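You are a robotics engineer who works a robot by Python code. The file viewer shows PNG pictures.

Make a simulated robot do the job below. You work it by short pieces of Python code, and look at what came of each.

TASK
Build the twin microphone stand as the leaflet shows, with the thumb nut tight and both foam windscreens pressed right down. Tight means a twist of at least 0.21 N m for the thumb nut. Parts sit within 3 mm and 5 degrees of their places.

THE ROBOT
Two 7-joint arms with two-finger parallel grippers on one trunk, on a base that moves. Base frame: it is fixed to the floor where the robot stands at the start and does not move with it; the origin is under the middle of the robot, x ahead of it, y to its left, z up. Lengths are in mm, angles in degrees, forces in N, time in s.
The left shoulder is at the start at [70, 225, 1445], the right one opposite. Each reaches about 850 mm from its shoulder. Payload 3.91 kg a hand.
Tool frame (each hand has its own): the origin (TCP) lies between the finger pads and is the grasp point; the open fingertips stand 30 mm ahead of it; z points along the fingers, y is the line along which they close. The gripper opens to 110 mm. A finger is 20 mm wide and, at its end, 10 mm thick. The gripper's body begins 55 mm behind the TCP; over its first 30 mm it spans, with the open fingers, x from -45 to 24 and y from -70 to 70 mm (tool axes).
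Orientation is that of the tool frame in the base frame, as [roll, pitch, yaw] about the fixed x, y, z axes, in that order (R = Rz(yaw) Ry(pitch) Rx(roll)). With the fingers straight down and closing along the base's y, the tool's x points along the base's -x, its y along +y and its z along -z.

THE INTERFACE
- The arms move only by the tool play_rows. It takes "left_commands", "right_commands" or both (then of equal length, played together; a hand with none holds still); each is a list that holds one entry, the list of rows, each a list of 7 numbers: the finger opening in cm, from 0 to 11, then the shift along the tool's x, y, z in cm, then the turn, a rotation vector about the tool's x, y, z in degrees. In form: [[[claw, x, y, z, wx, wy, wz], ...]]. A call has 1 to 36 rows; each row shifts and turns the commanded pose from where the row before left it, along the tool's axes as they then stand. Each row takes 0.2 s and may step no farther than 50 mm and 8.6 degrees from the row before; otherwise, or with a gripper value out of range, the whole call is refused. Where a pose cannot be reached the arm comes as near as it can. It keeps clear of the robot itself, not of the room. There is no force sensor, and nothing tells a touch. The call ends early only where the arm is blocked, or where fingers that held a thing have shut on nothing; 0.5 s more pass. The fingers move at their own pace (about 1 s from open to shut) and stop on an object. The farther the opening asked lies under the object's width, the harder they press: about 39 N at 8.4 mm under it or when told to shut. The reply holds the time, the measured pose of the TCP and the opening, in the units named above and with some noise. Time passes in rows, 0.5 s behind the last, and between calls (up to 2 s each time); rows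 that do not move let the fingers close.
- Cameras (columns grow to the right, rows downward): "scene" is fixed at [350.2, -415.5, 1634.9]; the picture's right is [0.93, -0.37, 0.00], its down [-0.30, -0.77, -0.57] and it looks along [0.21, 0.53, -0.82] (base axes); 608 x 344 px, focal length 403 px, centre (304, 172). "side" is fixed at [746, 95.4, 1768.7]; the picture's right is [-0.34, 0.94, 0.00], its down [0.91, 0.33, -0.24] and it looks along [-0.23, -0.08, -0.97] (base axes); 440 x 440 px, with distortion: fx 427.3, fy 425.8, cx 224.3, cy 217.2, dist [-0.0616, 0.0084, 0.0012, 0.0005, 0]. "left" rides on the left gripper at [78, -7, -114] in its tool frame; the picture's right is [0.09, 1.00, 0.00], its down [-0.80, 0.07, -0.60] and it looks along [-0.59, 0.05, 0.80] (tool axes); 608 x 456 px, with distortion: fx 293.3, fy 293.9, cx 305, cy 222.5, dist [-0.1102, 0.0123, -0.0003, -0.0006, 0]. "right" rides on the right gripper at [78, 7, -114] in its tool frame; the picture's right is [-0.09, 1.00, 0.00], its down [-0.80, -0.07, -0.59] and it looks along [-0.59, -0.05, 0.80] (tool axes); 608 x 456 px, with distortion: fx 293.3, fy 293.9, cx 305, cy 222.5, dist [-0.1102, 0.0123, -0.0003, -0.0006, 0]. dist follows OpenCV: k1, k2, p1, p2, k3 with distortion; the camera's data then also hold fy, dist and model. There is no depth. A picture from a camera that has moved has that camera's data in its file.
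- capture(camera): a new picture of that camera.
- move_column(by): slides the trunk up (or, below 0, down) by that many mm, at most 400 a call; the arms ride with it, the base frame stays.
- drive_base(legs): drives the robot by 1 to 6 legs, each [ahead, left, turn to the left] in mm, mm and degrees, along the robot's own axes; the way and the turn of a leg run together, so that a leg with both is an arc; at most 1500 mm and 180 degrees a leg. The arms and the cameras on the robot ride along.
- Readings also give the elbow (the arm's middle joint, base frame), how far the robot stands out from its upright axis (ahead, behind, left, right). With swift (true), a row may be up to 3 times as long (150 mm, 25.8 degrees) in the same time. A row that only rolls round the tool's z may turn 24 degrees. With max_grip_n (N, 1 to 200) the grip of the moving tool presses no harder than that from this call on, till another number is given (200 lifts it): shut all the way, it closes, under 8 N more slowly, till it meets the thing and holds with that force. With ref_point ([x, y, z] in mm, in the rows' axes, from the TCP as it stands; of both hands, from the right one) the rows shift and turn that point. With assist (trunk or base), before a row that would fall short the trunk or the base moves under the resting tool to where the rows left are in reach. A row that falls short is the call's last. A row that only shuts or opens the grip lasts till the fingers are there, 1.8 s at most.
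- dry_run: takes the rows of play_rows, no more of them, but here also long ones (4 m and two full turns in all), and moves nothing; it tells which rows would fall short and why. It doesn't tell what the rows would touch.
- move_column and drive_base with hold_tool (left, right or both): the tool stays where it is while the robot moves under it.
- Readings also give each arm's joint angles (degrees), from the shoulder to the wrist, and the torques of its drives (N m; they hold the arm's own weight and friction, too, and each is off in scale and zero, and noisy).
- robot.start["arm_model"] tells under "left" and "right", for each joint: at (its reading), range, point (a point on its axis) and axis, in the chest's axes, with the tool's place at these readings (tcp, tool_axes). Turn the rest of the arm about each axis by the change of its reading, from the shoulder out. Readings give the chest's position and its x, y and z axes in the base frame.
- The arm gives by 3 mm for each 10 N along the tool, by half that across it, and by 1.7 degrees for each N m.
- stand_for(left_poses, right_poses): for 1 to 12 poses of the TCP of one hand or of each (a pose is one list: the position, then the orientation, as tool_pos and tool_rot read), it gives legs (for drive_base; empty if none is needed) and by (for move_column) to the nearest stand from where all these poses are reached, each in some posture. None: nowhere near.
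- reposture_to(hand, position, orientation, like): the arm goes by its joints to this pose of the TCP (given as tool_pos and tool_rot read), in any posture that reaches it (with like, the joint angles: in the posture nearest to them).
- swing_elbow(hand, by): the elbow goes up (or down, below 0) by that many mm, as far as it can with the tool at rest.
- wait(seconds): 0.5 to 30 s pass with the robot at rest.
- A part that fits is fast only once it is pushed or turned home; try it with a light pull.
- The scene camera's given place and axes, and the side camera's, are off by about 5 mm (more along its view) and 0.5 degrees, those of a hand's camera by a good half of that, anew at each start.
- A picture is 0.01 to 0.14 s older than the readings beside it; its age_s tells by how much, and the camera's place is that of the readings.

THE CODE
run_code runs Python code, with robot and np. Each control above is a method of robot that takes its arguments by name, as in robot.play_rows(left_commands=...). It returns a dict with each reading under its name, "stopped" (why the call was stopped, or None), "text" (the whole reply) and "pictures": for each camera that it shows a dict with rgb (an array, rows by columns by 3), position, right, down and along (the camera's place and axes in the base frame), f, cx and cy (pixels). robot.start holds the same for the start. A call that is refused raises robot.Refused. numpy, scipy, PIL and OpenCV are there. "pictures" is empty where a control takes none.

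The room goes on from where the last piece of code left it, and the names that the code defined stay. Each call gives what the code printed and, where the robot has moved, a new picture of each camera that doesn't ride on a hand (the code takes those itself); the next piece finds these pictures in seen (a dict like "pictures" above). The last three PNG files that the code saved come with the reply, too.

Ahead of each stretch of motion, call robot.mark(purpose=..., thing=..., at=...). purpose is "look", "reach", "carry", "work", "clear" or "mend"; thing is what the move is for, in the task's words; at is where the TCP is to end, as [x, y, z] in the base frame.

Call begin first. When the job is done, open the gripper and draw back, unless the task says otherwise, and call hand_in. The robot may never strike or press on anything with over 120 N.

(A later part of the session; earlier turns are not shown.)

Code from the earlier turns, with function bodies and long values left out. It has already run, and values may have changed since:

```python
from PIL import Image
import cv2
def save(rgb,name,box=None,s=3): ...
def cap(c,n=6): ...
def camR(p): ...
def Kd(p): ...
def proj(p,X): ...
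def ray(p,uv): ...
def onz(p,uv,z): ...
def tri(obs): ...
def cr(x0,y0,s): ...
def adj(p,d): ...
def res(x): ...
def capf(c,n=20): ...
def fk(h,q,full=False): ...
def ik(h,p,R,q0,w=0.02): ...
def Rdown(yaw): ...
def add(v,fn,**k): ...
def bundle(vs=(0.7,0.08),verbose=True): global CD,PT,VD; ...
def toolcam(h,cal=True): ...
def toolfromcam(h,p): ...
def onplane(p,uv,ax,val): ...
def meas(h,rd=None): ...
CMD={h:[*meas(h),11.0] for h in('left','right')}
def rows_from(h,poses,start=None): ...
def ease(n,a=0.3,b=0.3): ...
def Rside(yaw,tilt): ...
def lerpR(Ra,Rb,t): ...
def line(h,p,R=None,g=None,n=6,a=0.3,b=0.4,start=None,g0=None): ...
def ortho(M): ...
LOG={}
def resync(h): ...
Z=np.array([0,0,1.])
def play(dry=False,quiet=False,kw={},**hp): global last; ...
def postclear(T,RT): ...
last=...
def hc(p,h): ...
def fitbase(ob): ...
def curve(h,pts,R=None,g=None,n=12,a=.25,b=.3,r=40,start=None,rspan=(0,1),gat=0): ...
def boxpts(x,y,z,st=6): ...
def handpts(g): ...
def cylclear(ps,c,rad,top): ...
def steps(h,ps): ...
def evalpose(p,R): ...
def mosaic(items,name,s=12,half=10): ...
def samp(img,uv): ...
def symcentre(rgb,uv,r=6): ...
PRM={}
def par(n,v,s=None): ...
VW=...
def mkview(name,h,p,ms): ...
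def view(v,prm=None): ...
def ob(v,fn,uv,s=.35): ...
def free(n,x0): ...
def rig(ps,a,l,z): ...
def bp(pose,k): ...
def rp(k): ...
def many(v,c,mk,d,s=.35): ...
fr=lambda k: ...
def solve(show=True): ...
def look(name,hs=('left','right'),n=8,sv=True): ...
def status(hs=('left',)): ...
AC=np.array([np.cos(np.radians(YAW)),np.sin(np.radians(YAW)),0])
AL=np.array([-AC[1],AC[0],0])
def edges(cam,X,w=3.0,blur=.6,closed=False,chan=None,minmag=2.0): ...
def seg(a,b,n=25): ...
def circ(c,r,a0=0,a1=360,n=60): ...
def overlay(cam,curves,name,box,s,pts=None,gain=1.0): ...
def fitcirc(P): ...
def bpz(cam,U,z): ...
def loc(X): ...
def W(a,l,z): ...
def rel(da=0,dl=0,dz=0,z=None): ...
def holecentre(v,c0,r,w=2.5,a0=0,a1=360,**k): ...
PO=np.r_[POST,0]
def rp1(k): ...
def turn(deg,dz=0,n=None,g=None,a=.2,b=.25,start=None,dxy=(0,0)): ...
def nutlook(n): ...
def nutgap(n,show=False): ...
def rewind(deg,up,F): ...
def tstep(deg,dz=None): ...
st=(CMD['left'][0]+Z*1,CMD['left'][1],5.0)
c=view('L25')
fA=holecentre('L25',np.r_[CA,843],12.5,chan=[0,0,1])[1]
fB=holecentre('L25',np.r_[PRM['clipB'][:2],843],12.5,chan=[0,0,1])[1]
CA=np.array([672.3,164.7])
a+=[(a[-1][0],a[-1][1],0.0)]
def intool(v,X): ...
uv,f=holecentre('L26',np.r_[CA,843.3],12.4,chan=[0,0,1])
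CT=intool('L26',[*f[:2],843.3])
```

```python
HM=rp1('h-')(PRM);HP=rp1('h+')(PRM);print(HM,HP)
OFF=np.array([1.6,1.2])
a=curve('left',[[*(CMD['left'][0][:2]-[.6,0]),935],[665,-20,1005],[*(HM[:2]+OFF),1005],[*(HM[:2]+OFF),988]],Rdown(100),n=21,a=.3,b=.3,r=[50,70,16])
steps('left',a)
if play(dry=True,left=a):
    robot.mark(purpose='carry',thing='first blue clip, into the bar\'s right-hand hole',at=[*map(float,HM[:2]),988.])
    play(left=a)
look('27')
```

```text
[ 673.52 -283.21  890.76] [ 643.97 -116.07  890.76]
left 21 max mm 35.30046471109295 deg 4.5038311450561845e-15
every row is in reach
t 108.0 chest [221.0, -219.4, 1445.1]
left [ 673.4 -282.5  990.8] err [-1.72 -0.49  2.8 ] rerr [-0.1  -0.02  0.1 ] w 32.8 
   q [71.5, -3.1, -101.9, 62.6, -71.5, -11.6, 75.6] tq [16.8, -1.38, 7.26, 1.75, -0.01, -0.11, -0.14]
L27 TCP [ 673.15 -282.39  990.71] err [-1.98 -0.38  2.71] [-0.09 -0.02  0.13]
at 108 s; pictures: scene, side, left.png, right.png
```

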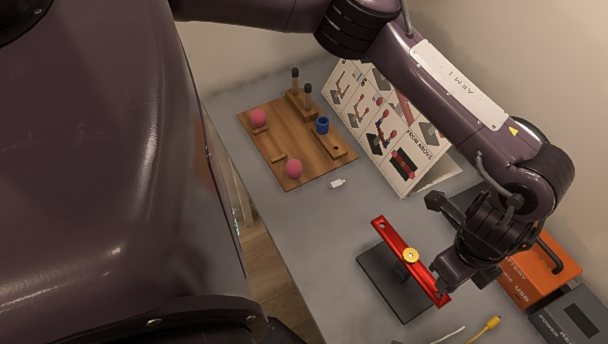

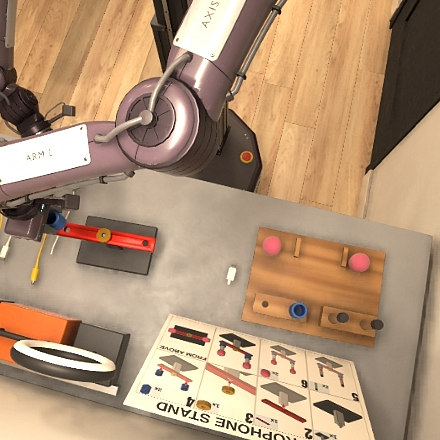

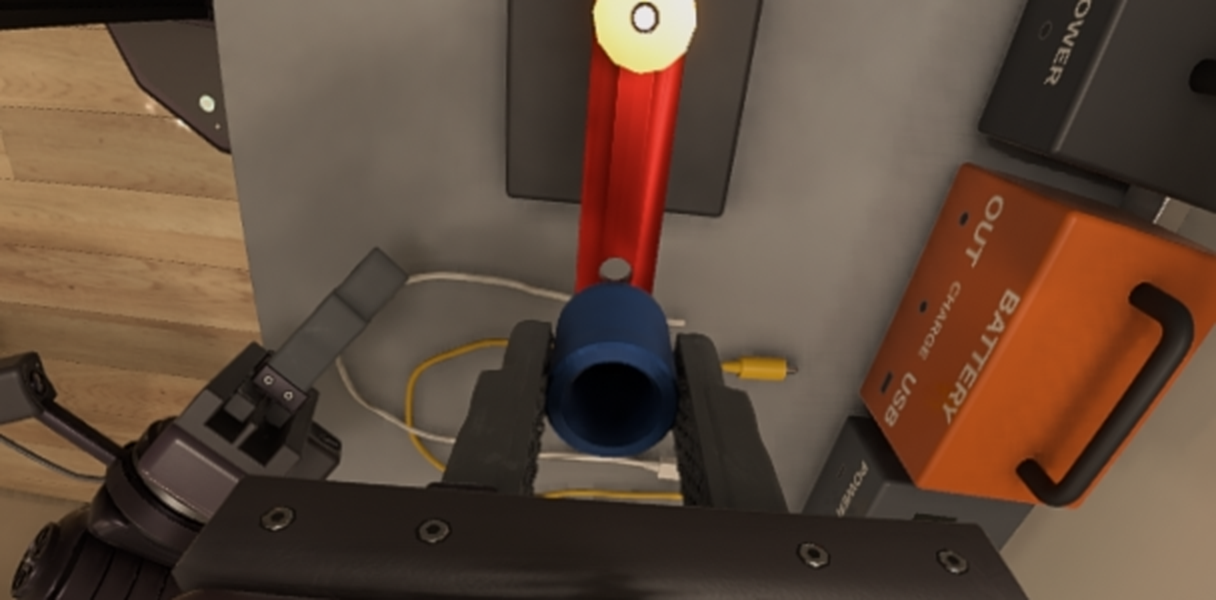

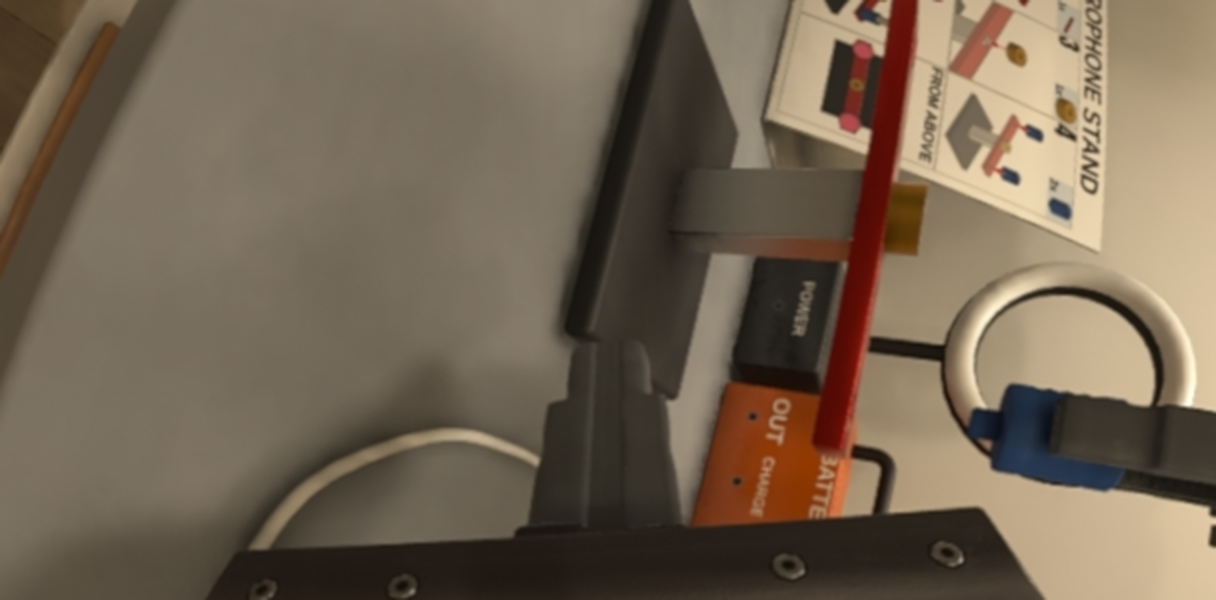

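```python
uv,f=holecentre('L27',HM,6.4,chan=[1,0,0]);print('hole',uv,f)
uv2,f2=holecentre('L27',W(0,0,902.1),3.0,w=1.2);print('stud',uv2,f2,np.linalg.norm(f2[:2]-f[:2]))
q=VW['L27'][1];print('axis at hole',q['T']+q['R'][:,2]*55)
def axp(v,z,xy=(0,0)): q=VW[v][1];return q['T']+q['R']@np.array([*xy,z])
uvc,fc=holecentre('L27',axp('L27',4.6),12.4,chan=[0,0,1]);print(intool('L27',[*fc[:2],axp('L27',4.6)[2]]))
overlay(view('L27'),[circ([*f[:2],HM[2]],f[2]),circ(axp('L27',4.6),12.4),circ(axp('L27',42),17)],'a.png',(265,115,350,235),9,gain=1.5)
overlay(view('R27'),[circ(axp('L27',4.6),17),circ(axp('L27',44),17),circ(axp('L27',54),6),circ([*f[:2],HM[2]],6.4),np.array([rp1(k)(PRM) for k in('n+','n-','f-','f+')])[[1,2]]],'b.png',(395,175,575,255),8)
```

```text
hole [308.51 136.09] [ 675.18 -282.62    6.56    0.26]
stud [320.9    8.58] [ 659.82 -200.06    3.42    0.15] 83.97132109005216
axis at hole [ 673.16 -282.48  935.71]
[-0.1  0.   4.6]
at 108 s; pictures: a.png, b.png
```

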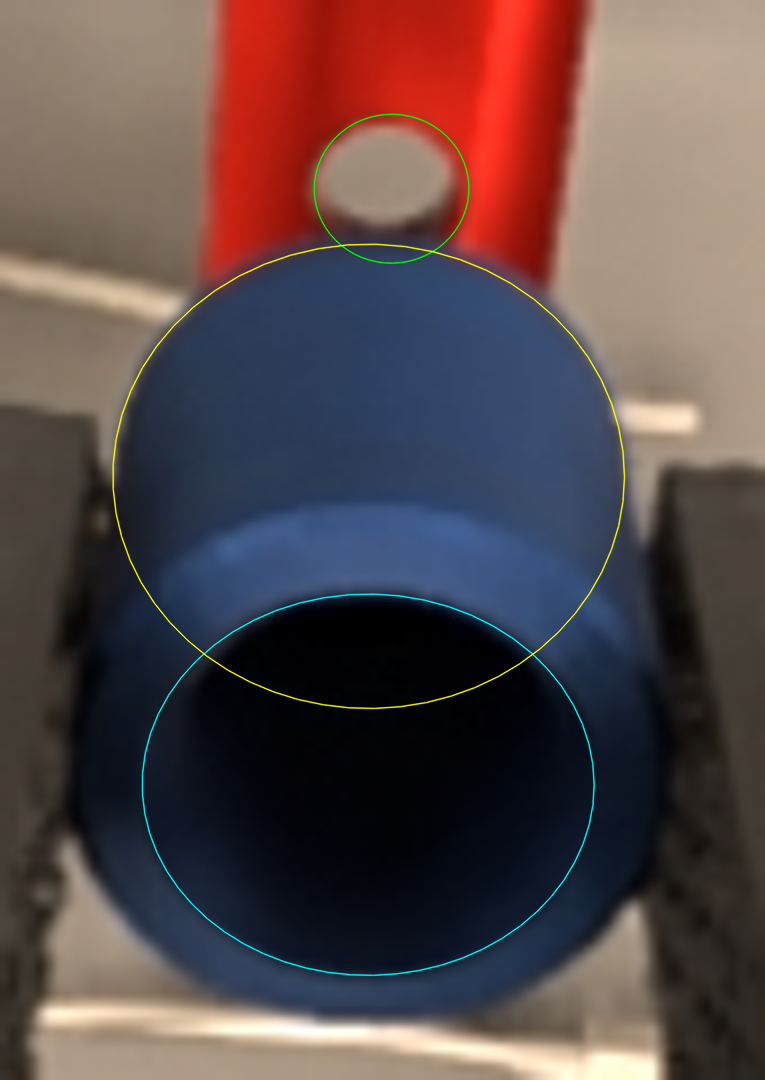

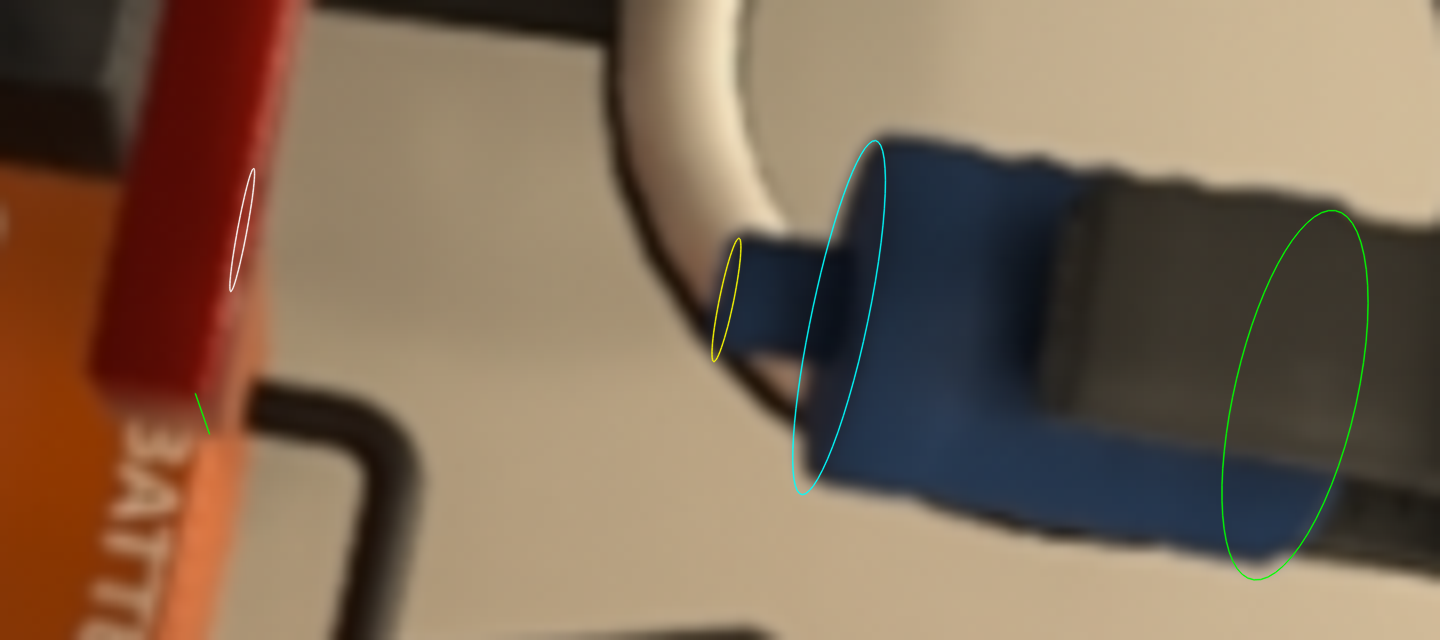

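```python
def barline(v,l0,l1,z=890.8):
    c=view(v);out=[]
    for a_ in(-14.6,14.6):
        E=loc(bpz(c,edges(c,seg(W(a_,l0,z),W(a_,l1,z),50),w=3.5,chan=[1,-1,0]),z));out.append(np.polyfit(E[:,1],E[:,0],1))
    m=np.mean(out,0);print('bar centre line: slope deg',m[0]*57.3,'a at -85,0,85',np.polyval(m,[-85,0,85]),'width',out[1][1]-out[0][1]);return m
m=barline('L27',-85,-25)
c=view('L27');print('hole near edge',loc(onz(c,cr(265,115,9)(387,124),890.8)))
uv,f=holecentre('L27',[674.6,-283.3,890.8],6.3,a0=20,a1=180,chan=[1,-1,0]);print(f,loc(np.r_[f[:2],0]))
print('stud',loc(np.r_[f2[:2],0]),'peg',loc(axp('L27',54)))
# peg and bar end as the right camera sees them
cR=view('R27');g=cr(395,175,8)
def lat(cam,uv,X):
    """lateral (left of the view ray) and vertical offset of the ray through uv from point X"""
    v=ray(cam,uv);d=np.array(X)-cam['position'];u=d*[1,1,0];u/=np.linalg.norm(u);P_=v*(d@u)/(v@u)-d;s_=np.cross(Z,u);return np.array([P_@s_,P_[2]]),s_
print(lat(cR,g(727,292),axp('L27',54)),lat(cR,g(200,393),rp1('n-')(PRM)))
```

```text
bar centre line: slope deg 0.13629225695137365 a at -85,0,85 [0.92 1.12 1.32] width 29.83147222692625
hole near edge [  0.49 -78.22 890.8 ]
[ 674.87 -283.49    6.5     0.  ] [  0.98 -84.71   0.  ]
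stud [0.57 0.07 0.  ] peg [ -0.53 -83.41 936.71]
(array([ 0.77, -0.09]), array([-0.38,  0.93,  0.  ])) (array([0.11, 0.42]), array([-0.31,  0.95,  0.  ]))
at 108 s; pictures: none, as the robot has not moved
```

```python
play(left=line('left',rel(1.4,-1.5,-43),n=5,a=.25,b=.6))
look('28',sv=False)
m=barline('L28',-55,-22)
uv2,f2=holecentre('L28',W(0,0,904.9),14.8,a0=200,a1=360,w=3,chan=[0,1,0]);print('nut',loc(np.r_[f2[:2],0]),f2[2:],'peg',loc(axp('L28',54)))
overlay(view('R28'),[circ(axp('L28',44),17),circ(axp('L28',54),6),circ(W(.95,-84.7,890.8),6.4),np.array([W(.9+a_,-104.3,890.8) for a_ in(-14.8,14.8)])],'b.png',(395,175,475,240),12)
save(LOG['L28']['rgb'],'a.png',(245,0,385,240),4)
```

```text
t 109.3 chest [221.0, -219.6, 1445.1]
left [ 674.9 -284.1  947.7] err [-1.86 -0.86  2.7 ] rerr [-0.1  -0.02  0.1 ] w 32.8 
   q [67.3, -6.4, -104.8, 53.7, -66.6, -11.3, 70.6] tq [16.38, -2.25, 6.25, 1.68, 0.06, -0.17, -0.07]
L28 TCP [ 674.94 -283.83  947.66] err [-1.83 -0.59  2.66] [-0.13 -0.07  0.1 ]
bar centre line: slope deg 0.0654424537276372 a at -85,0,85 [-0.24 -0.14 -0.04] width 29.475971047623762
nut [0.18 0.3  0.  ] [14.82  0.09] peg [  1.03 -85.18 893.66]
at 109 s; pictures: scene, side, b.png, a.png
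```

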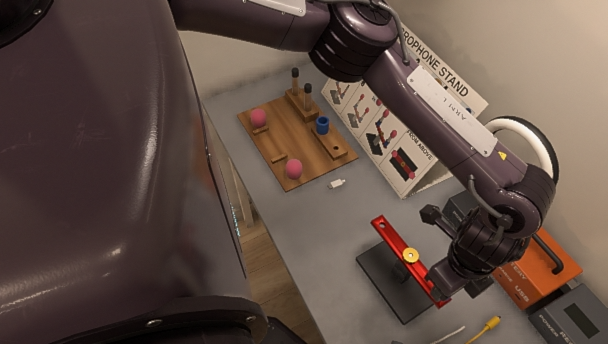

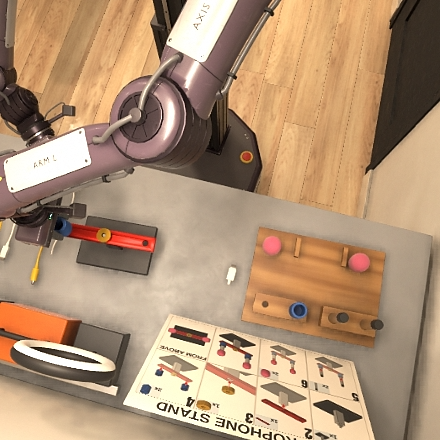

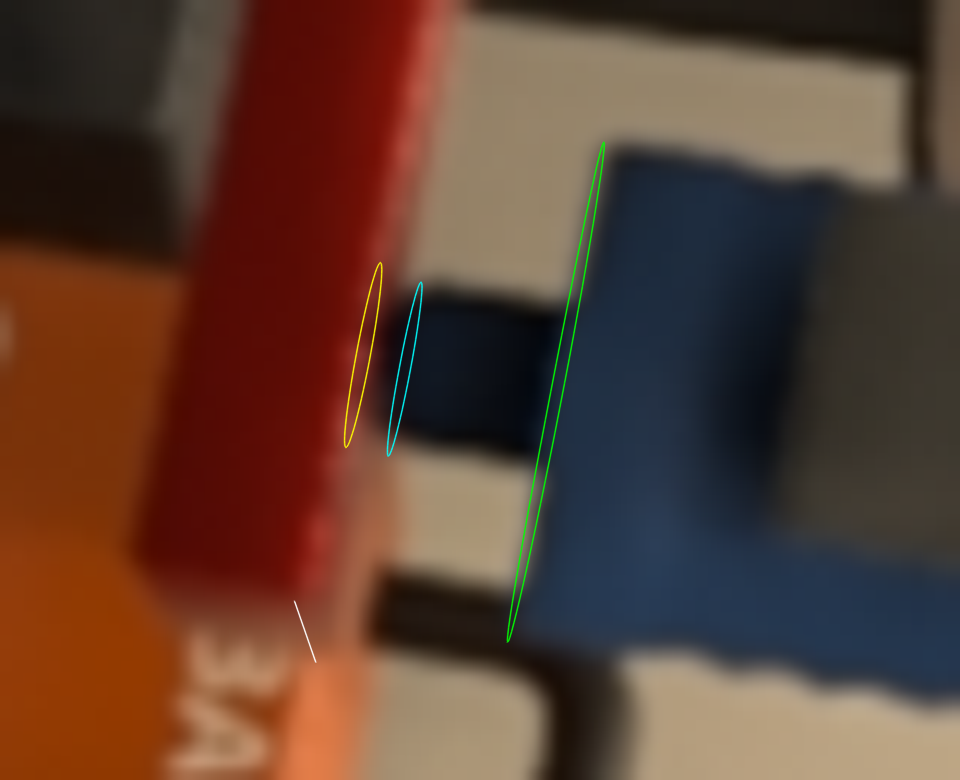

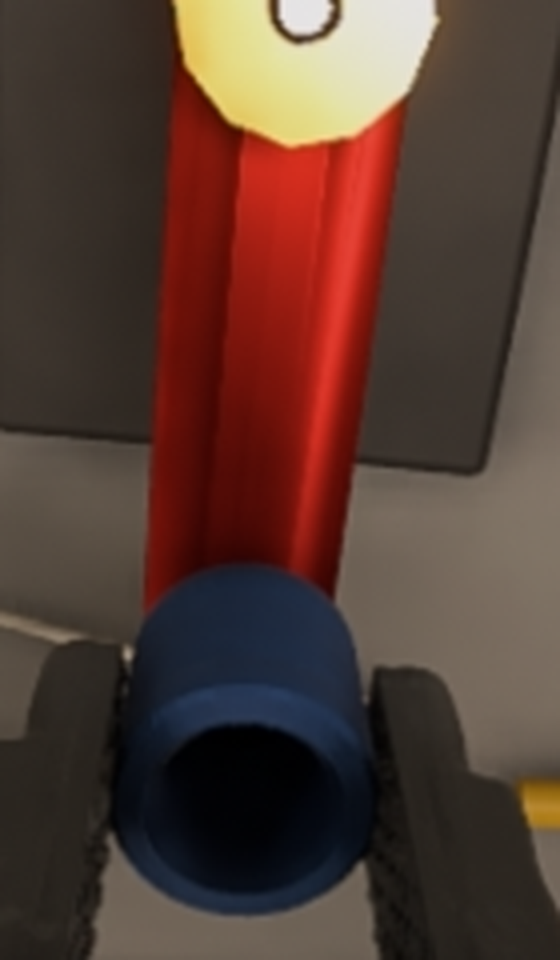

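```python
def rect(v,z,ar,lr,res=.08):
    A,L_=np.meshgrid(np.arange(*ar,res),np.arange(lr[1],lr[0],-res));X=PO+A.reshape(-1,1)*AC+L_.reshape(-1,1)*AL+Z*z
    uv=proj(view(v),X).reshape(*A.shape,2).astype(np.float32)-.5
    return cv2.remap(VW[v][1]['rgb'],uv[...,0],uv[...,1],cv2.INTER_CUBIC)
def barprof(v,l0,l1,z=890.8,pr=False):
    im=rect(v,z,(-20,20.01),(l0,l1),.1).astype(float).mean(0);aa=np.arange(-20,20.01,.1);out=[]
    for ch in (im[:,0],im[:,1],im@[.3,.59,.11]):
        g=abs(np.gradient(cv2.GaussianBlur(ch[:,None],(0,0),2)[:,0]));e=[aa[np.argmax(g*(abs(aa-s)<2.6))] for s in(-14.7,14.9)];out.append([np.mean(e),e[1]-e[0]])
    if pr: print(np.c_[aa,im][np.r_[30:75:5,330:375:5]].round(1).T)
    return np.array(out).round(2).tolist()
for v in('L27','L28'):
    print(v,barprof(v,-35,-20),barprof(v,-58,-42,pr=True))
print(barprof('L27',-86,-70))
save(np.hstack([rect(v,890.8,(-25,25),(-90,0),.1) for v in('L27','L28')]),'a.png',None,1)
print(holecentre('L28',W(0,0,902.1),3.0,w=1.5)[1],holecentre('L27',W(0,0,902.1),3.0,w=1.2)[1])
```

```text
[[-17.  -16.5 -16.  -15.5 -15.  -14.5 -14.  -13.5 -13.   13.   13.5  14.   14.5  15.   15.5  16.   16.5  17. ]
 [ 50.   49.9  50.1  51.8  56.7  67.7  86.  106.3 122.4 146.7 133.  123.  114.2 104.5  95.   86.7  79.1  71.3]
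 [ 43.   42.9  42.7  41.5  39.1  35.5  32.   29.8  28.6  24.   20.1  18.3  17.7  19.1  25.   35.5  46.4  52.2]
 [ 36.5  36.7  36.4  35.1  32.6  28.6  24.4  21.5  19.3  13.7  10.5   8.9   8.8  10.7  17.2  28.2  39.5  45.5]]
L27 [[0.75, 28.9], [0.85, 30.5], [-0.4, 26.4]] [[-0.7, 26.0], [1.75, 28.5], [-0.65, 25.9]]
[[-17.  -16.5 -16.  -15.5 -15.  -14.5 -14.  -13.5 -13.   13.   13.5  14.   14.5  15.   15.5  16.   16.5  17. ]
 [ 50.4  51.8  56.9  67.7  85.4 103.4 112.  110.4 105.7 103.   96.1  87.8  82.   79.   71.7  64.8  62.6  61.8]
 [ 43.3  43.   40.8  34.6  28.   24.1  20.7  17.2  15.1  14.4  13.8  15.8  26.8  44.   53.   54.4  54.6  54.2]
 [ 36.7  36.4  34.1  27.8  20.7  16.   12.3   8.9   7.1   7.    6.5   8.6  20.   37.4  46.3  47.8  48.   47.6]]
L28 [[-0.35, 29.1], [-0.3, 30.2], [-1.2, 27.0]] [[-1.35, 27.3], [-0.4, 30.2], [0.6, 28.2]]
[[1.4, 29.2], [1.0, 30.0], [1.0, 30.0]]
[ 659.42 -199.92    3.1     0.05] [ 659.82 -200.06    3.42    0.15]
at 109 s; pictures: a.png
```

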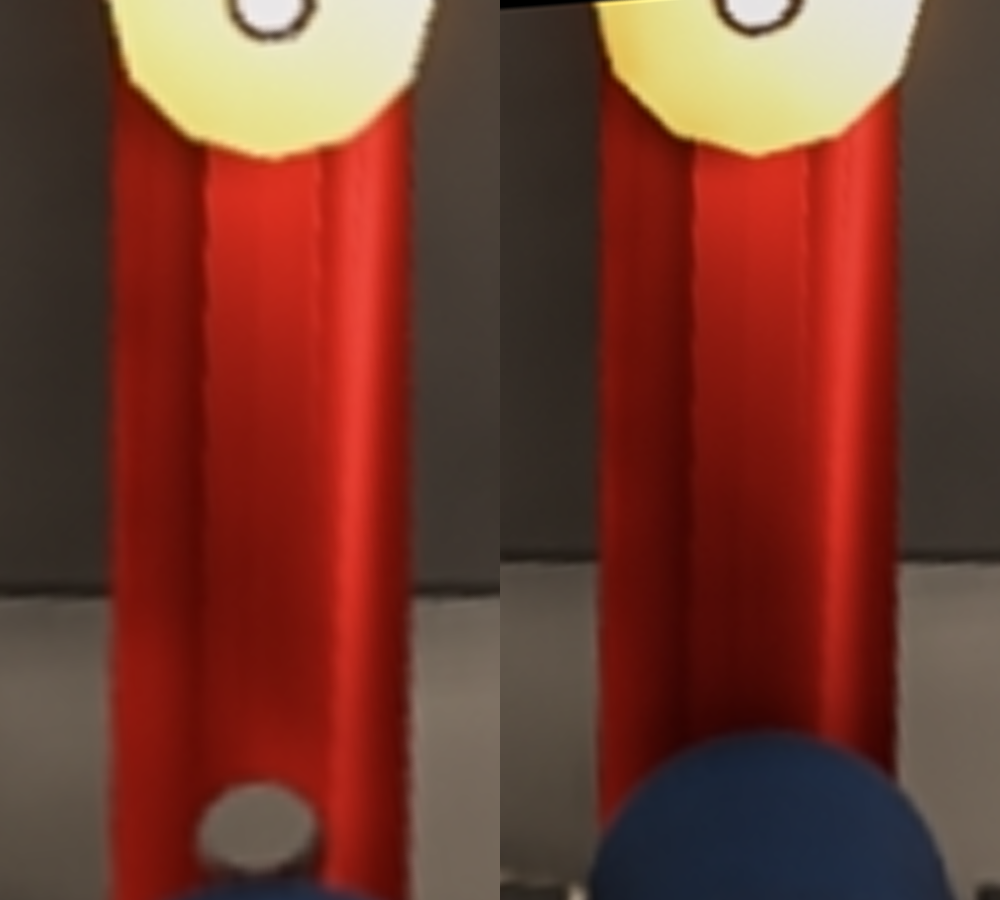

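```python
look('28b',sv=False)
print(barprof('L28b',-35,-20),barprof('L28b',-58,-42))
print(LOG['L28']['position'],LOG['L28b']['position'],np.abs(LOG['L28']['rgb'].astype(int)-LOG['L28b']['rgb']).mean())
g0=LOG['R7']['rgb'][60:200,280:430].mean(2).astype(np.float32)
for k in LOG:
    if k[0]=='R' and int(k[1:].strip('b'))>=7:
        sh=cv2.phaseCorrelate(g0.copy(),LOG[k]['rgb'][60:200,280:430].mean(2).astype(np.float32),cv2.createHanningWindow((150,140),cv2.CV_32F))[0]
        print(k,LOG[k]['meas'][0],toolfromcam('right',LOG[k])[0],np.array(sh),proj(view(k,{'c_right':PRM['c_right']}),W(0,0,830))[0],LOG[k]['age_s'])
```

```text
L28b TCP [ 674.94 -283.83  947.66] err [-1.83 -0.59  2.66] [-0.13 -0.07  0.1 ]
[[-0.35, 29.1], [-0.35, 30.3], [-1.25, 27.1]] [[-1.35, 27.3], [-0.4, 30.2], [0.6, 28.2]]
[ 654.5 -206.3 1061. ] [ 654.5 -206.3 1061. ] 0.8567768447983996
R7 [ 557.7 -343.8  847.4] [ 557.18 -343.1   848.42] [0. 0.] [374.91 108.31] 0.032
R9 [ 560.3 -345.8  847.7] [ 558.33 -344.65  846.64] [ 0.16 -1.21] [374.89 105.13] 0.03
R10 [ 560.2 -345.7  847.7] [ 558.33 -344.67  846.74] [ 0.18 -1.16] [374.88 105.25] 0.025
R11 [ 557.9 -345.8  848.8] [ 557.05 -344.85  846.63] [ 0.04 -0.71] [374.36 106.43] 0.02
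R12 [ 558.  -345.2  849. ] [ 558.1  -344.4   847.77] [-0.19 -0.03] [373.8  106.94] 0.031
R14 [ 559.6 -345.5  846.8] [ 558.09 -343.9   847.79] [ 0.15 -0.93] [375.38 105.72] 0.027
R15 [ 559.7 -345.6  846.8] [ 558.2  -343.98  847.81] [ 0.16 -1.04] [375.36 105.56] 0.035
R16 [ 559.1 -346.4  846.8] [ 558.58 -344.39  847.57] [-0.03 -1.61] [375.66 105.22] 0.034
R17 [ 558.3 -345.9  848.2] [ 558.1  -343.78  847.81] [ 0.08 -0.75] [374.39 106.19] 0.028
R18 [ 558.3 -346.2  848.3] [ 558.12 -344.09  847.84] [ 0.05 -1.18] [374.34 105.9 ] 0.032
R19 [ 558.4 -345.9  848.3] [ 558.21 -343.79  847.92] [ 0.12 -1.01] [374.26 106.1 ] 0.041
R20 [ 558.2 -346.2  848.2] [ 558.01 -344.08  847.83] [ 0.13 -1.08] [374.46 105.99] 0.035
R21 [ 558.6 -346.2  848.1] [ 558.49 -344.08  847.7 ] [ 0.13 -1.27] [374.5 105.7] 0.031
R22 [ 558.6 -346.2  848.2] [ 558.39 -343.99  847.8 ] [ 0.09 -1.29] [374.42 105.72] 0.018
R23 [ 558.6 -346.1  848.2] [ 558.39 -343.79  847.69] [ 0.21 -1.07] [374.41 105.82] 0.043
R24 [ 558.7 -346.5  848.1] [ 558.58 -344.18  847.67] [ 0.06 -1.44] [374.58 105.4 ] 0.047
R25 [ 558.2 -344.9  847.7] [ 557.93 -342.9   847.13] [-0.02  0.13] [375.07 107.3 ] 0.022
R27 [ 558.1 -345.6  848.3] [ 557.67 -345.61  847.24] [ 0.15 -1.2 ] [374.44 106.34] 0.027
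R28 [ 558.1 -345.6  848.2] [ 557.66 -345.62  847.11] [ 0.18 -1.19] [374.57 106.34] 0.037
R28b [ 558.1 -345.6  848.2] [ 557.66 -345.62  847.11] [ 0.21 -1.17] [374.57 106.34] 0.037
at 109 s; pictures: none, as the robot has not moved
```

```python
def force(v0):
    """rough extra force at the tool from the change of the joint torques"""
    T,RT,pts,axs=fk('left',last['left_joint angles'],1);J=np.cross(axs,T-pts)/1000
    return np.linalg.lstsq(J,np.array(last['left_joint torques'])-v0,rcond=None)[0].round(1)
tq0=np.array(last['left_joint torques'])
robot.mark(purpose='work',thing='first blue clip, press it home',at=[*map(float,HM[:2]),935.])
a=line('left',rel(-1.15,.4,-1),n=1)
a+=line('left',rel(-1.15,.4,z=925.5),n=7,a=.4,b=.3,start=a[-1])
play(left=a);print(force(tq0))
look('29',sv=False)
save(LOG['R29']['rgb'],'b.png',(395,175,515,250),9)
save(LOG['L29']['rgb'],'a.png',(245,0,385,240),4)
print(barprof('L29',-50,-35),loc(axp('L29',54)))
```

```text
t 111.1 chest [217.4, -218.1, 1445.5]
left [ 673.3 -284.1  934.9] err [-2.26 -1.05  9.4 ] rerr [-0.16 -0.23  0.1 ] w 32.8 
   q [65.8, -7.7, -105.6, 50.5, -65.3, -11.1, 69.0] tq [8.83, -1.46, 2.06, 0.18, 0.65, -0.05, -0.11]
[  1.8  -3.1 -22.3]
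L29 TCP [ 673.36 -284.1   934.97] err [-2.21 -1.05  9.47] [-0.16 -0.2   0.12]
[[-0.45, 28.9], [-0.35, 30.1], [0.0, 29.4]] [ -0.46 -85.22 880.97]
at 111 s; pictures: scene, side, b.png, a.png
```

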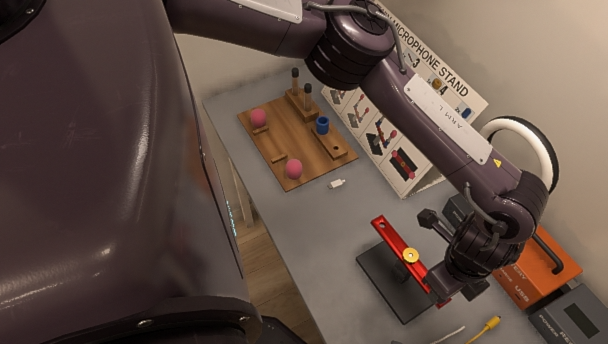

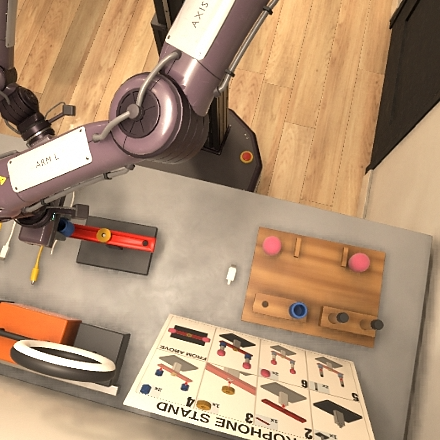

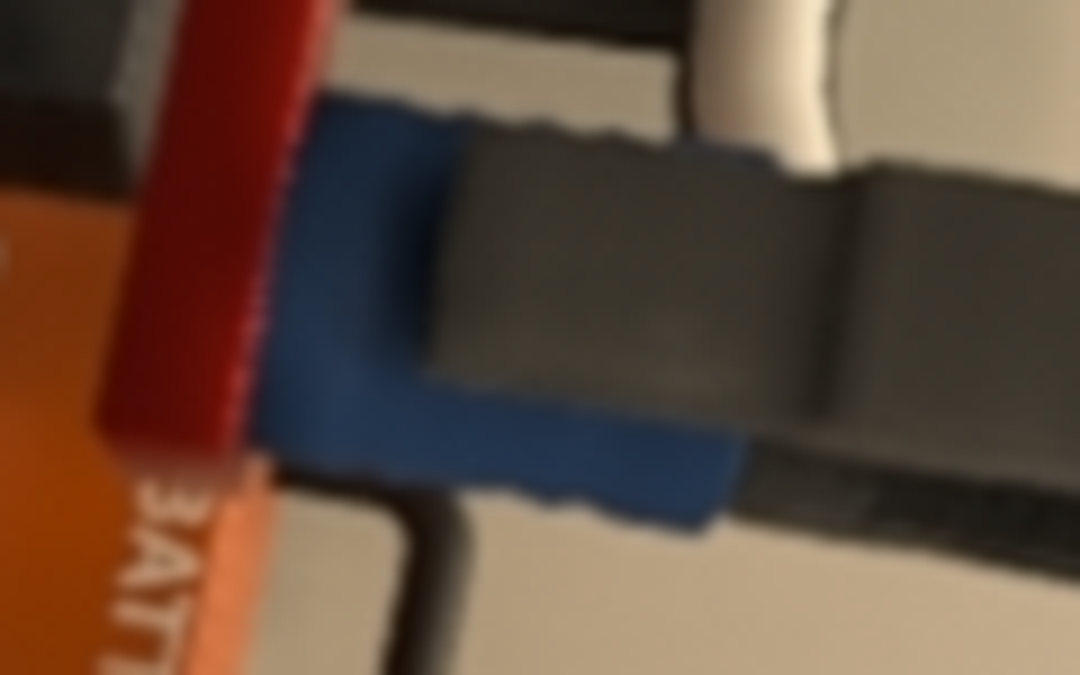

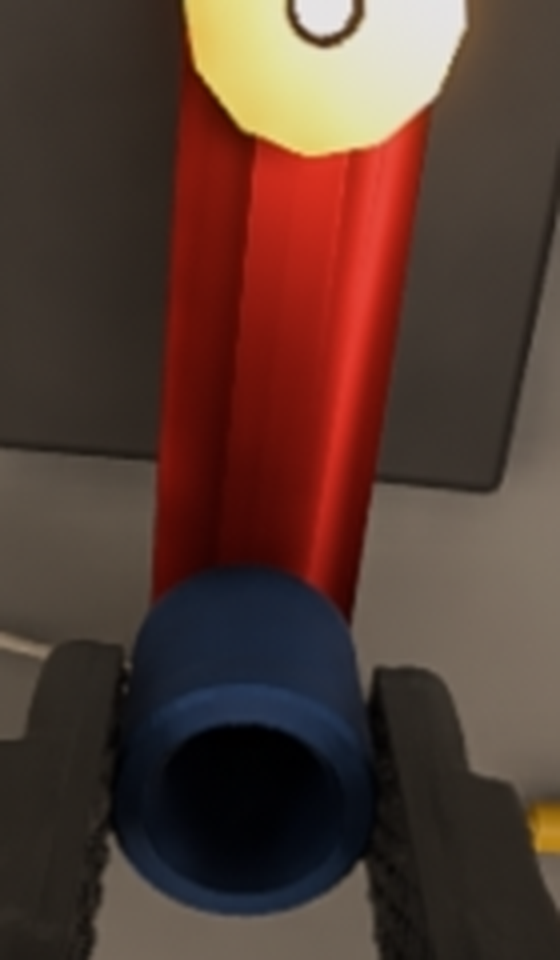

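```python
play(left=line('left',rel(z=935.5),n=4,a=.2,b=.6));print(force(tq0))
look('30',sv=False)
save(LOG['R30']['rgb'],'b.png',(395,175,515,250),9)
```

```text
t 112.1 chest [221.0, -219.8, 1443.5]
left [ 673.9 -283.   938. ] err [-1.66  0.05  2.5 ] rerr [-0.16 -0.23  0.1 ] w 32.8 
   q [66.1, -6.7, -105.1, 52.5, -65.6, -11.7, 69.8] tq [16.2, -2.19, 6.22, 1.6, -0.13, -0.05, -0.04]
[-0.4  0.4  0.1]
L30 TCP [ 673.88 -283.07  937.89] err [-1.68 -0.02  2.39] [-0.14 -0.14  0.09]
at 112 s; pictures: scene, side, b.png
```

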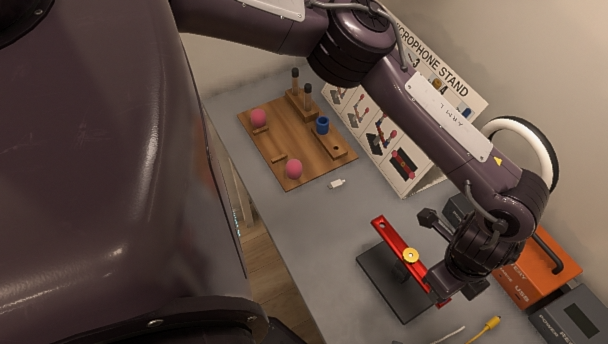

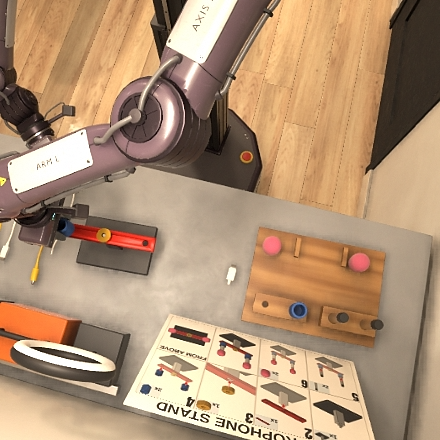

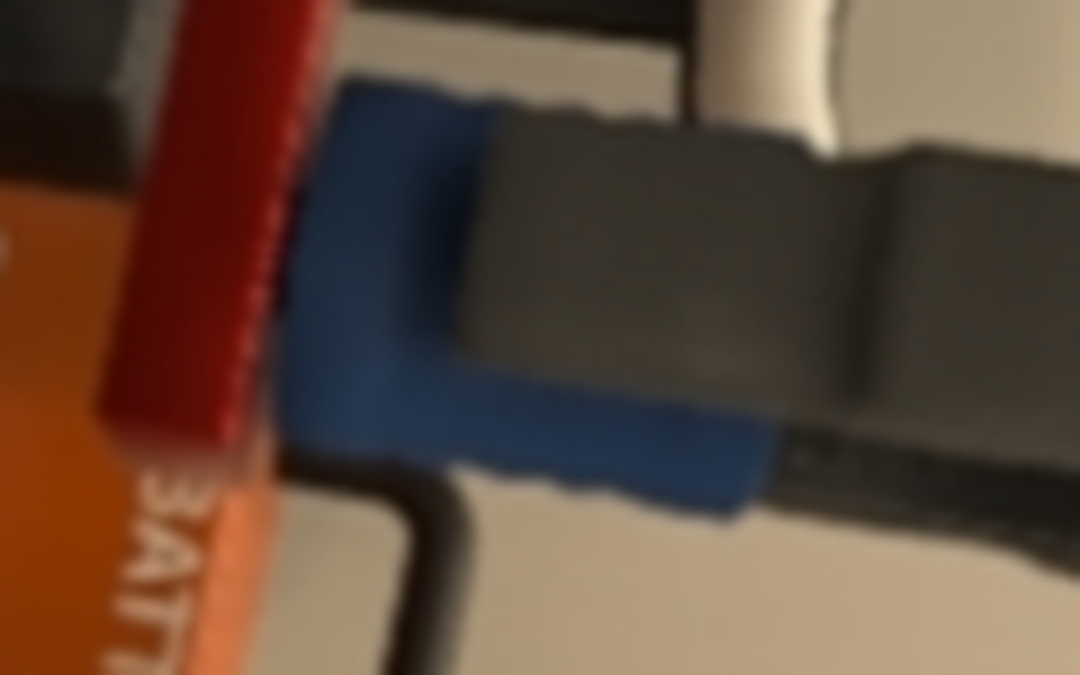

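```python
def gam(a,g=.55): return (255*(a/255.)**g)
A=np.hstack([np.array(Image.fromarray(gam(LOG[k]['rgb']).astype(np.uint8)).crop(b).resize((640,640),Image.LANCZOS)) for k,b in(('R27',(475,192,515,232)),('R28',(415,185,455,225)))]);save(A,'a.png',None,1)
save(np.rot90(LOG['R7']['rgb'][0:130,380:560]),'b.png',None,7)
save(LOG['R2']['rgb'][220:320,510:608][::-1,::-1],'c.png',None,10)
```

```text
at 112 s; pictures: a.png, b.png, c.png
```

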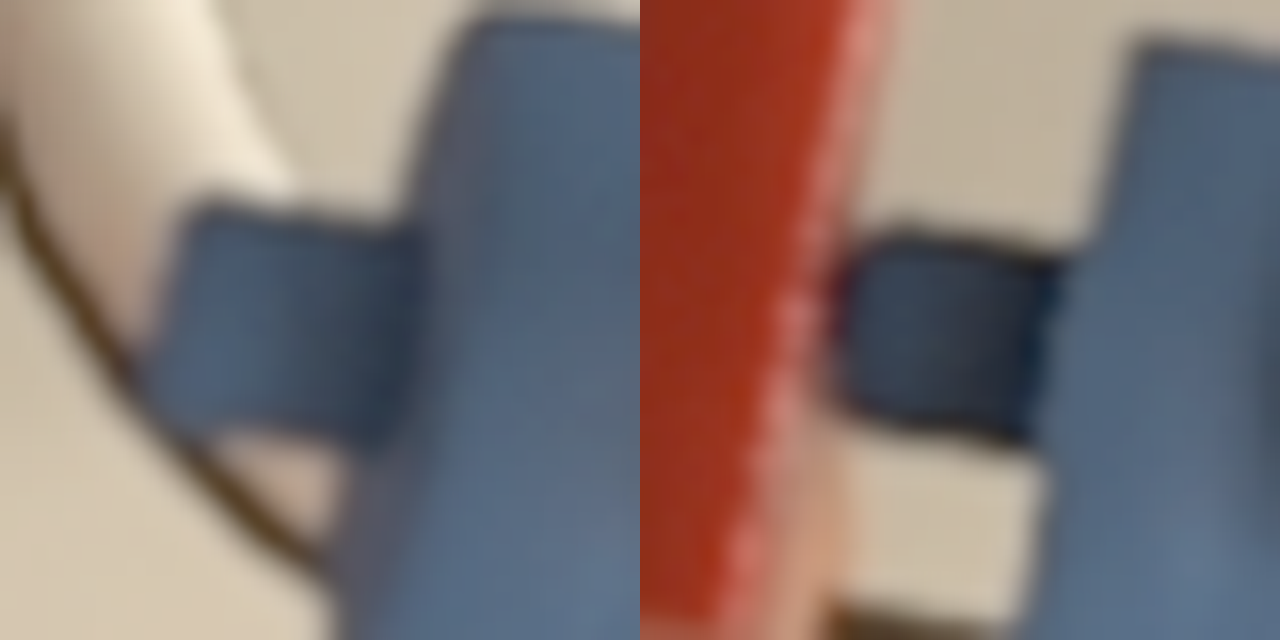

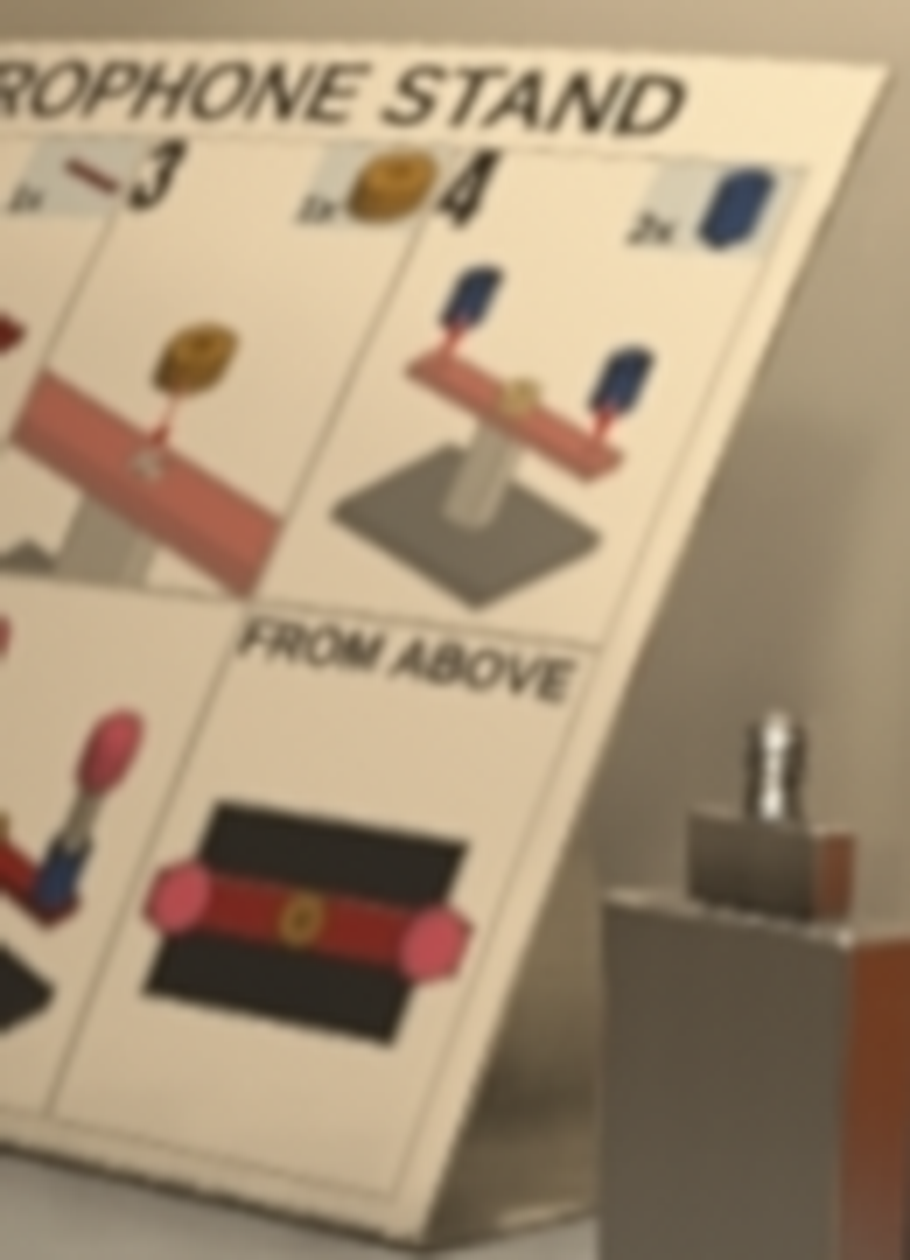

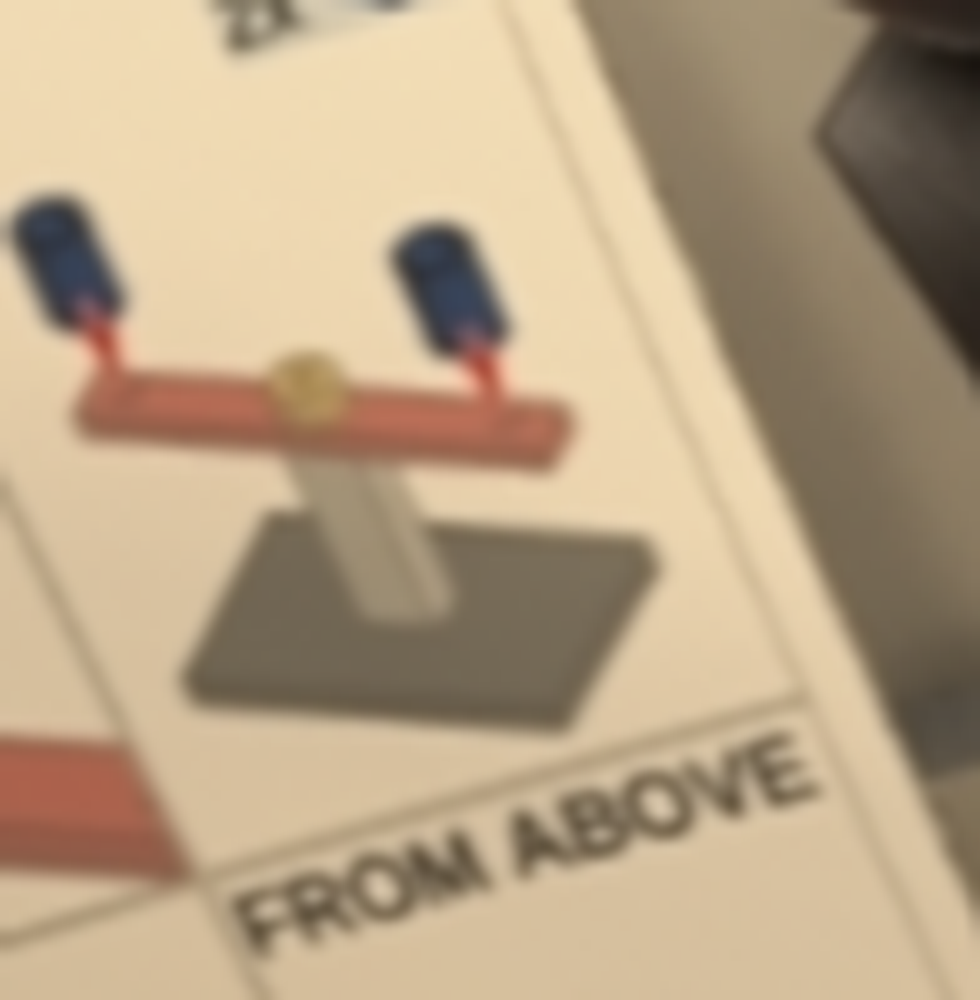

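```python
def studrel(v):
    f=holecentre(v,W(0,0,904.9),14.8,a0=200,a1=360,w=3,chan=[0,1,0])[1];return loc(np.r_[f[:2],0])[:2]
for v in('L28','L29','L30'): print(v,barprof(v,-50,-35)[1],'nut',studrel(v),'peg',loc(axp(v,54)))
robot.mark(purpose='work',thing='first blue clip, lift clear and press home again',at=[*map(float,HM[:2]),935.])
a=line('left',rel(z=945),n=3)
a+=line('left',rel(z=920),n=9,a=.3,b=.3,start=a[-1])
play(left=a);print(force(tq0))
look('31',sv=False)
play(left=line('left',rel(z=934.2),n=5,a=.2,b=.6));print(force(tq0))
look('32',sv=False)
save(np.vstack([LOG[k]['rgb'][180:245,395:515] for k in('R31','R32')]),'b.png',None,9)
for v in('L31','L32'): print(v,barprof(v,-50,-35)[1],'nut',studrel(v),'peg',loc(axp(v,54)))
```

```text
L28 [-0.35, 30.3] nut [0.18 0.3 ] peg [  1.03 -85.18 893.66]
L29 [-0.35, 30.1] nut [0.2  0.02] peg [ -0.46 -85.22 880.97]
L30 [0.45, 30.3] nut [1.03 0.38] peg [  0.18 -84.27 883.89]
t 114.7 chest [217.0, -218.5, 1445.3]
left [ 673.8 -284.1  933.4] err [-1.76 -1.05 13.4 ] rerr [-0.26 -0.25  0.1 ] w 33.3 
   q [66.1, -8.4, -107.2, 49.6, -64.3, -9.5, 69.3] tq [7.34, 0.02, 1.0, 0.17, 0.9, -0.29, -0.1]
[  2.7  -2.4 -27.2]
L31 TCP [ 673.79 -283.94  933.08] err [-1.77 -0.89 13.08] [-0.22 -0.18  0.14]
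t 116.2 chest [221.0, -218.7, 1444.4]
left [ 673.3 -285.5  935.7] err [-2.26 -2.45  1.5 ] rerr [-0.18 -0.13  0.1 ] w 32.9 
   q [66.6, -7.3, -106.6, 52.2, -65.0, -10.4, 70.4] tq [16.65, -1.76, 6.21, 1.33, -0.13, -0.2, -0.03]
[0.3 0.8 0.5]
L32 TCP [ 673.24 -285.19  935.7 ] err [-2.32 -2.14  1.5 ] [-0.2  -0.11  0.11]
L31 [0.2, 30.2] nut [0.69 0.59] peg [ -0.03 -85.19 879.08]
L32 [-0.65, 30.1] nut [-0.1  -0.73] peg [ -0.85 -86.3  881.71]
at 116 s; pictures: scene, side, b.png
```

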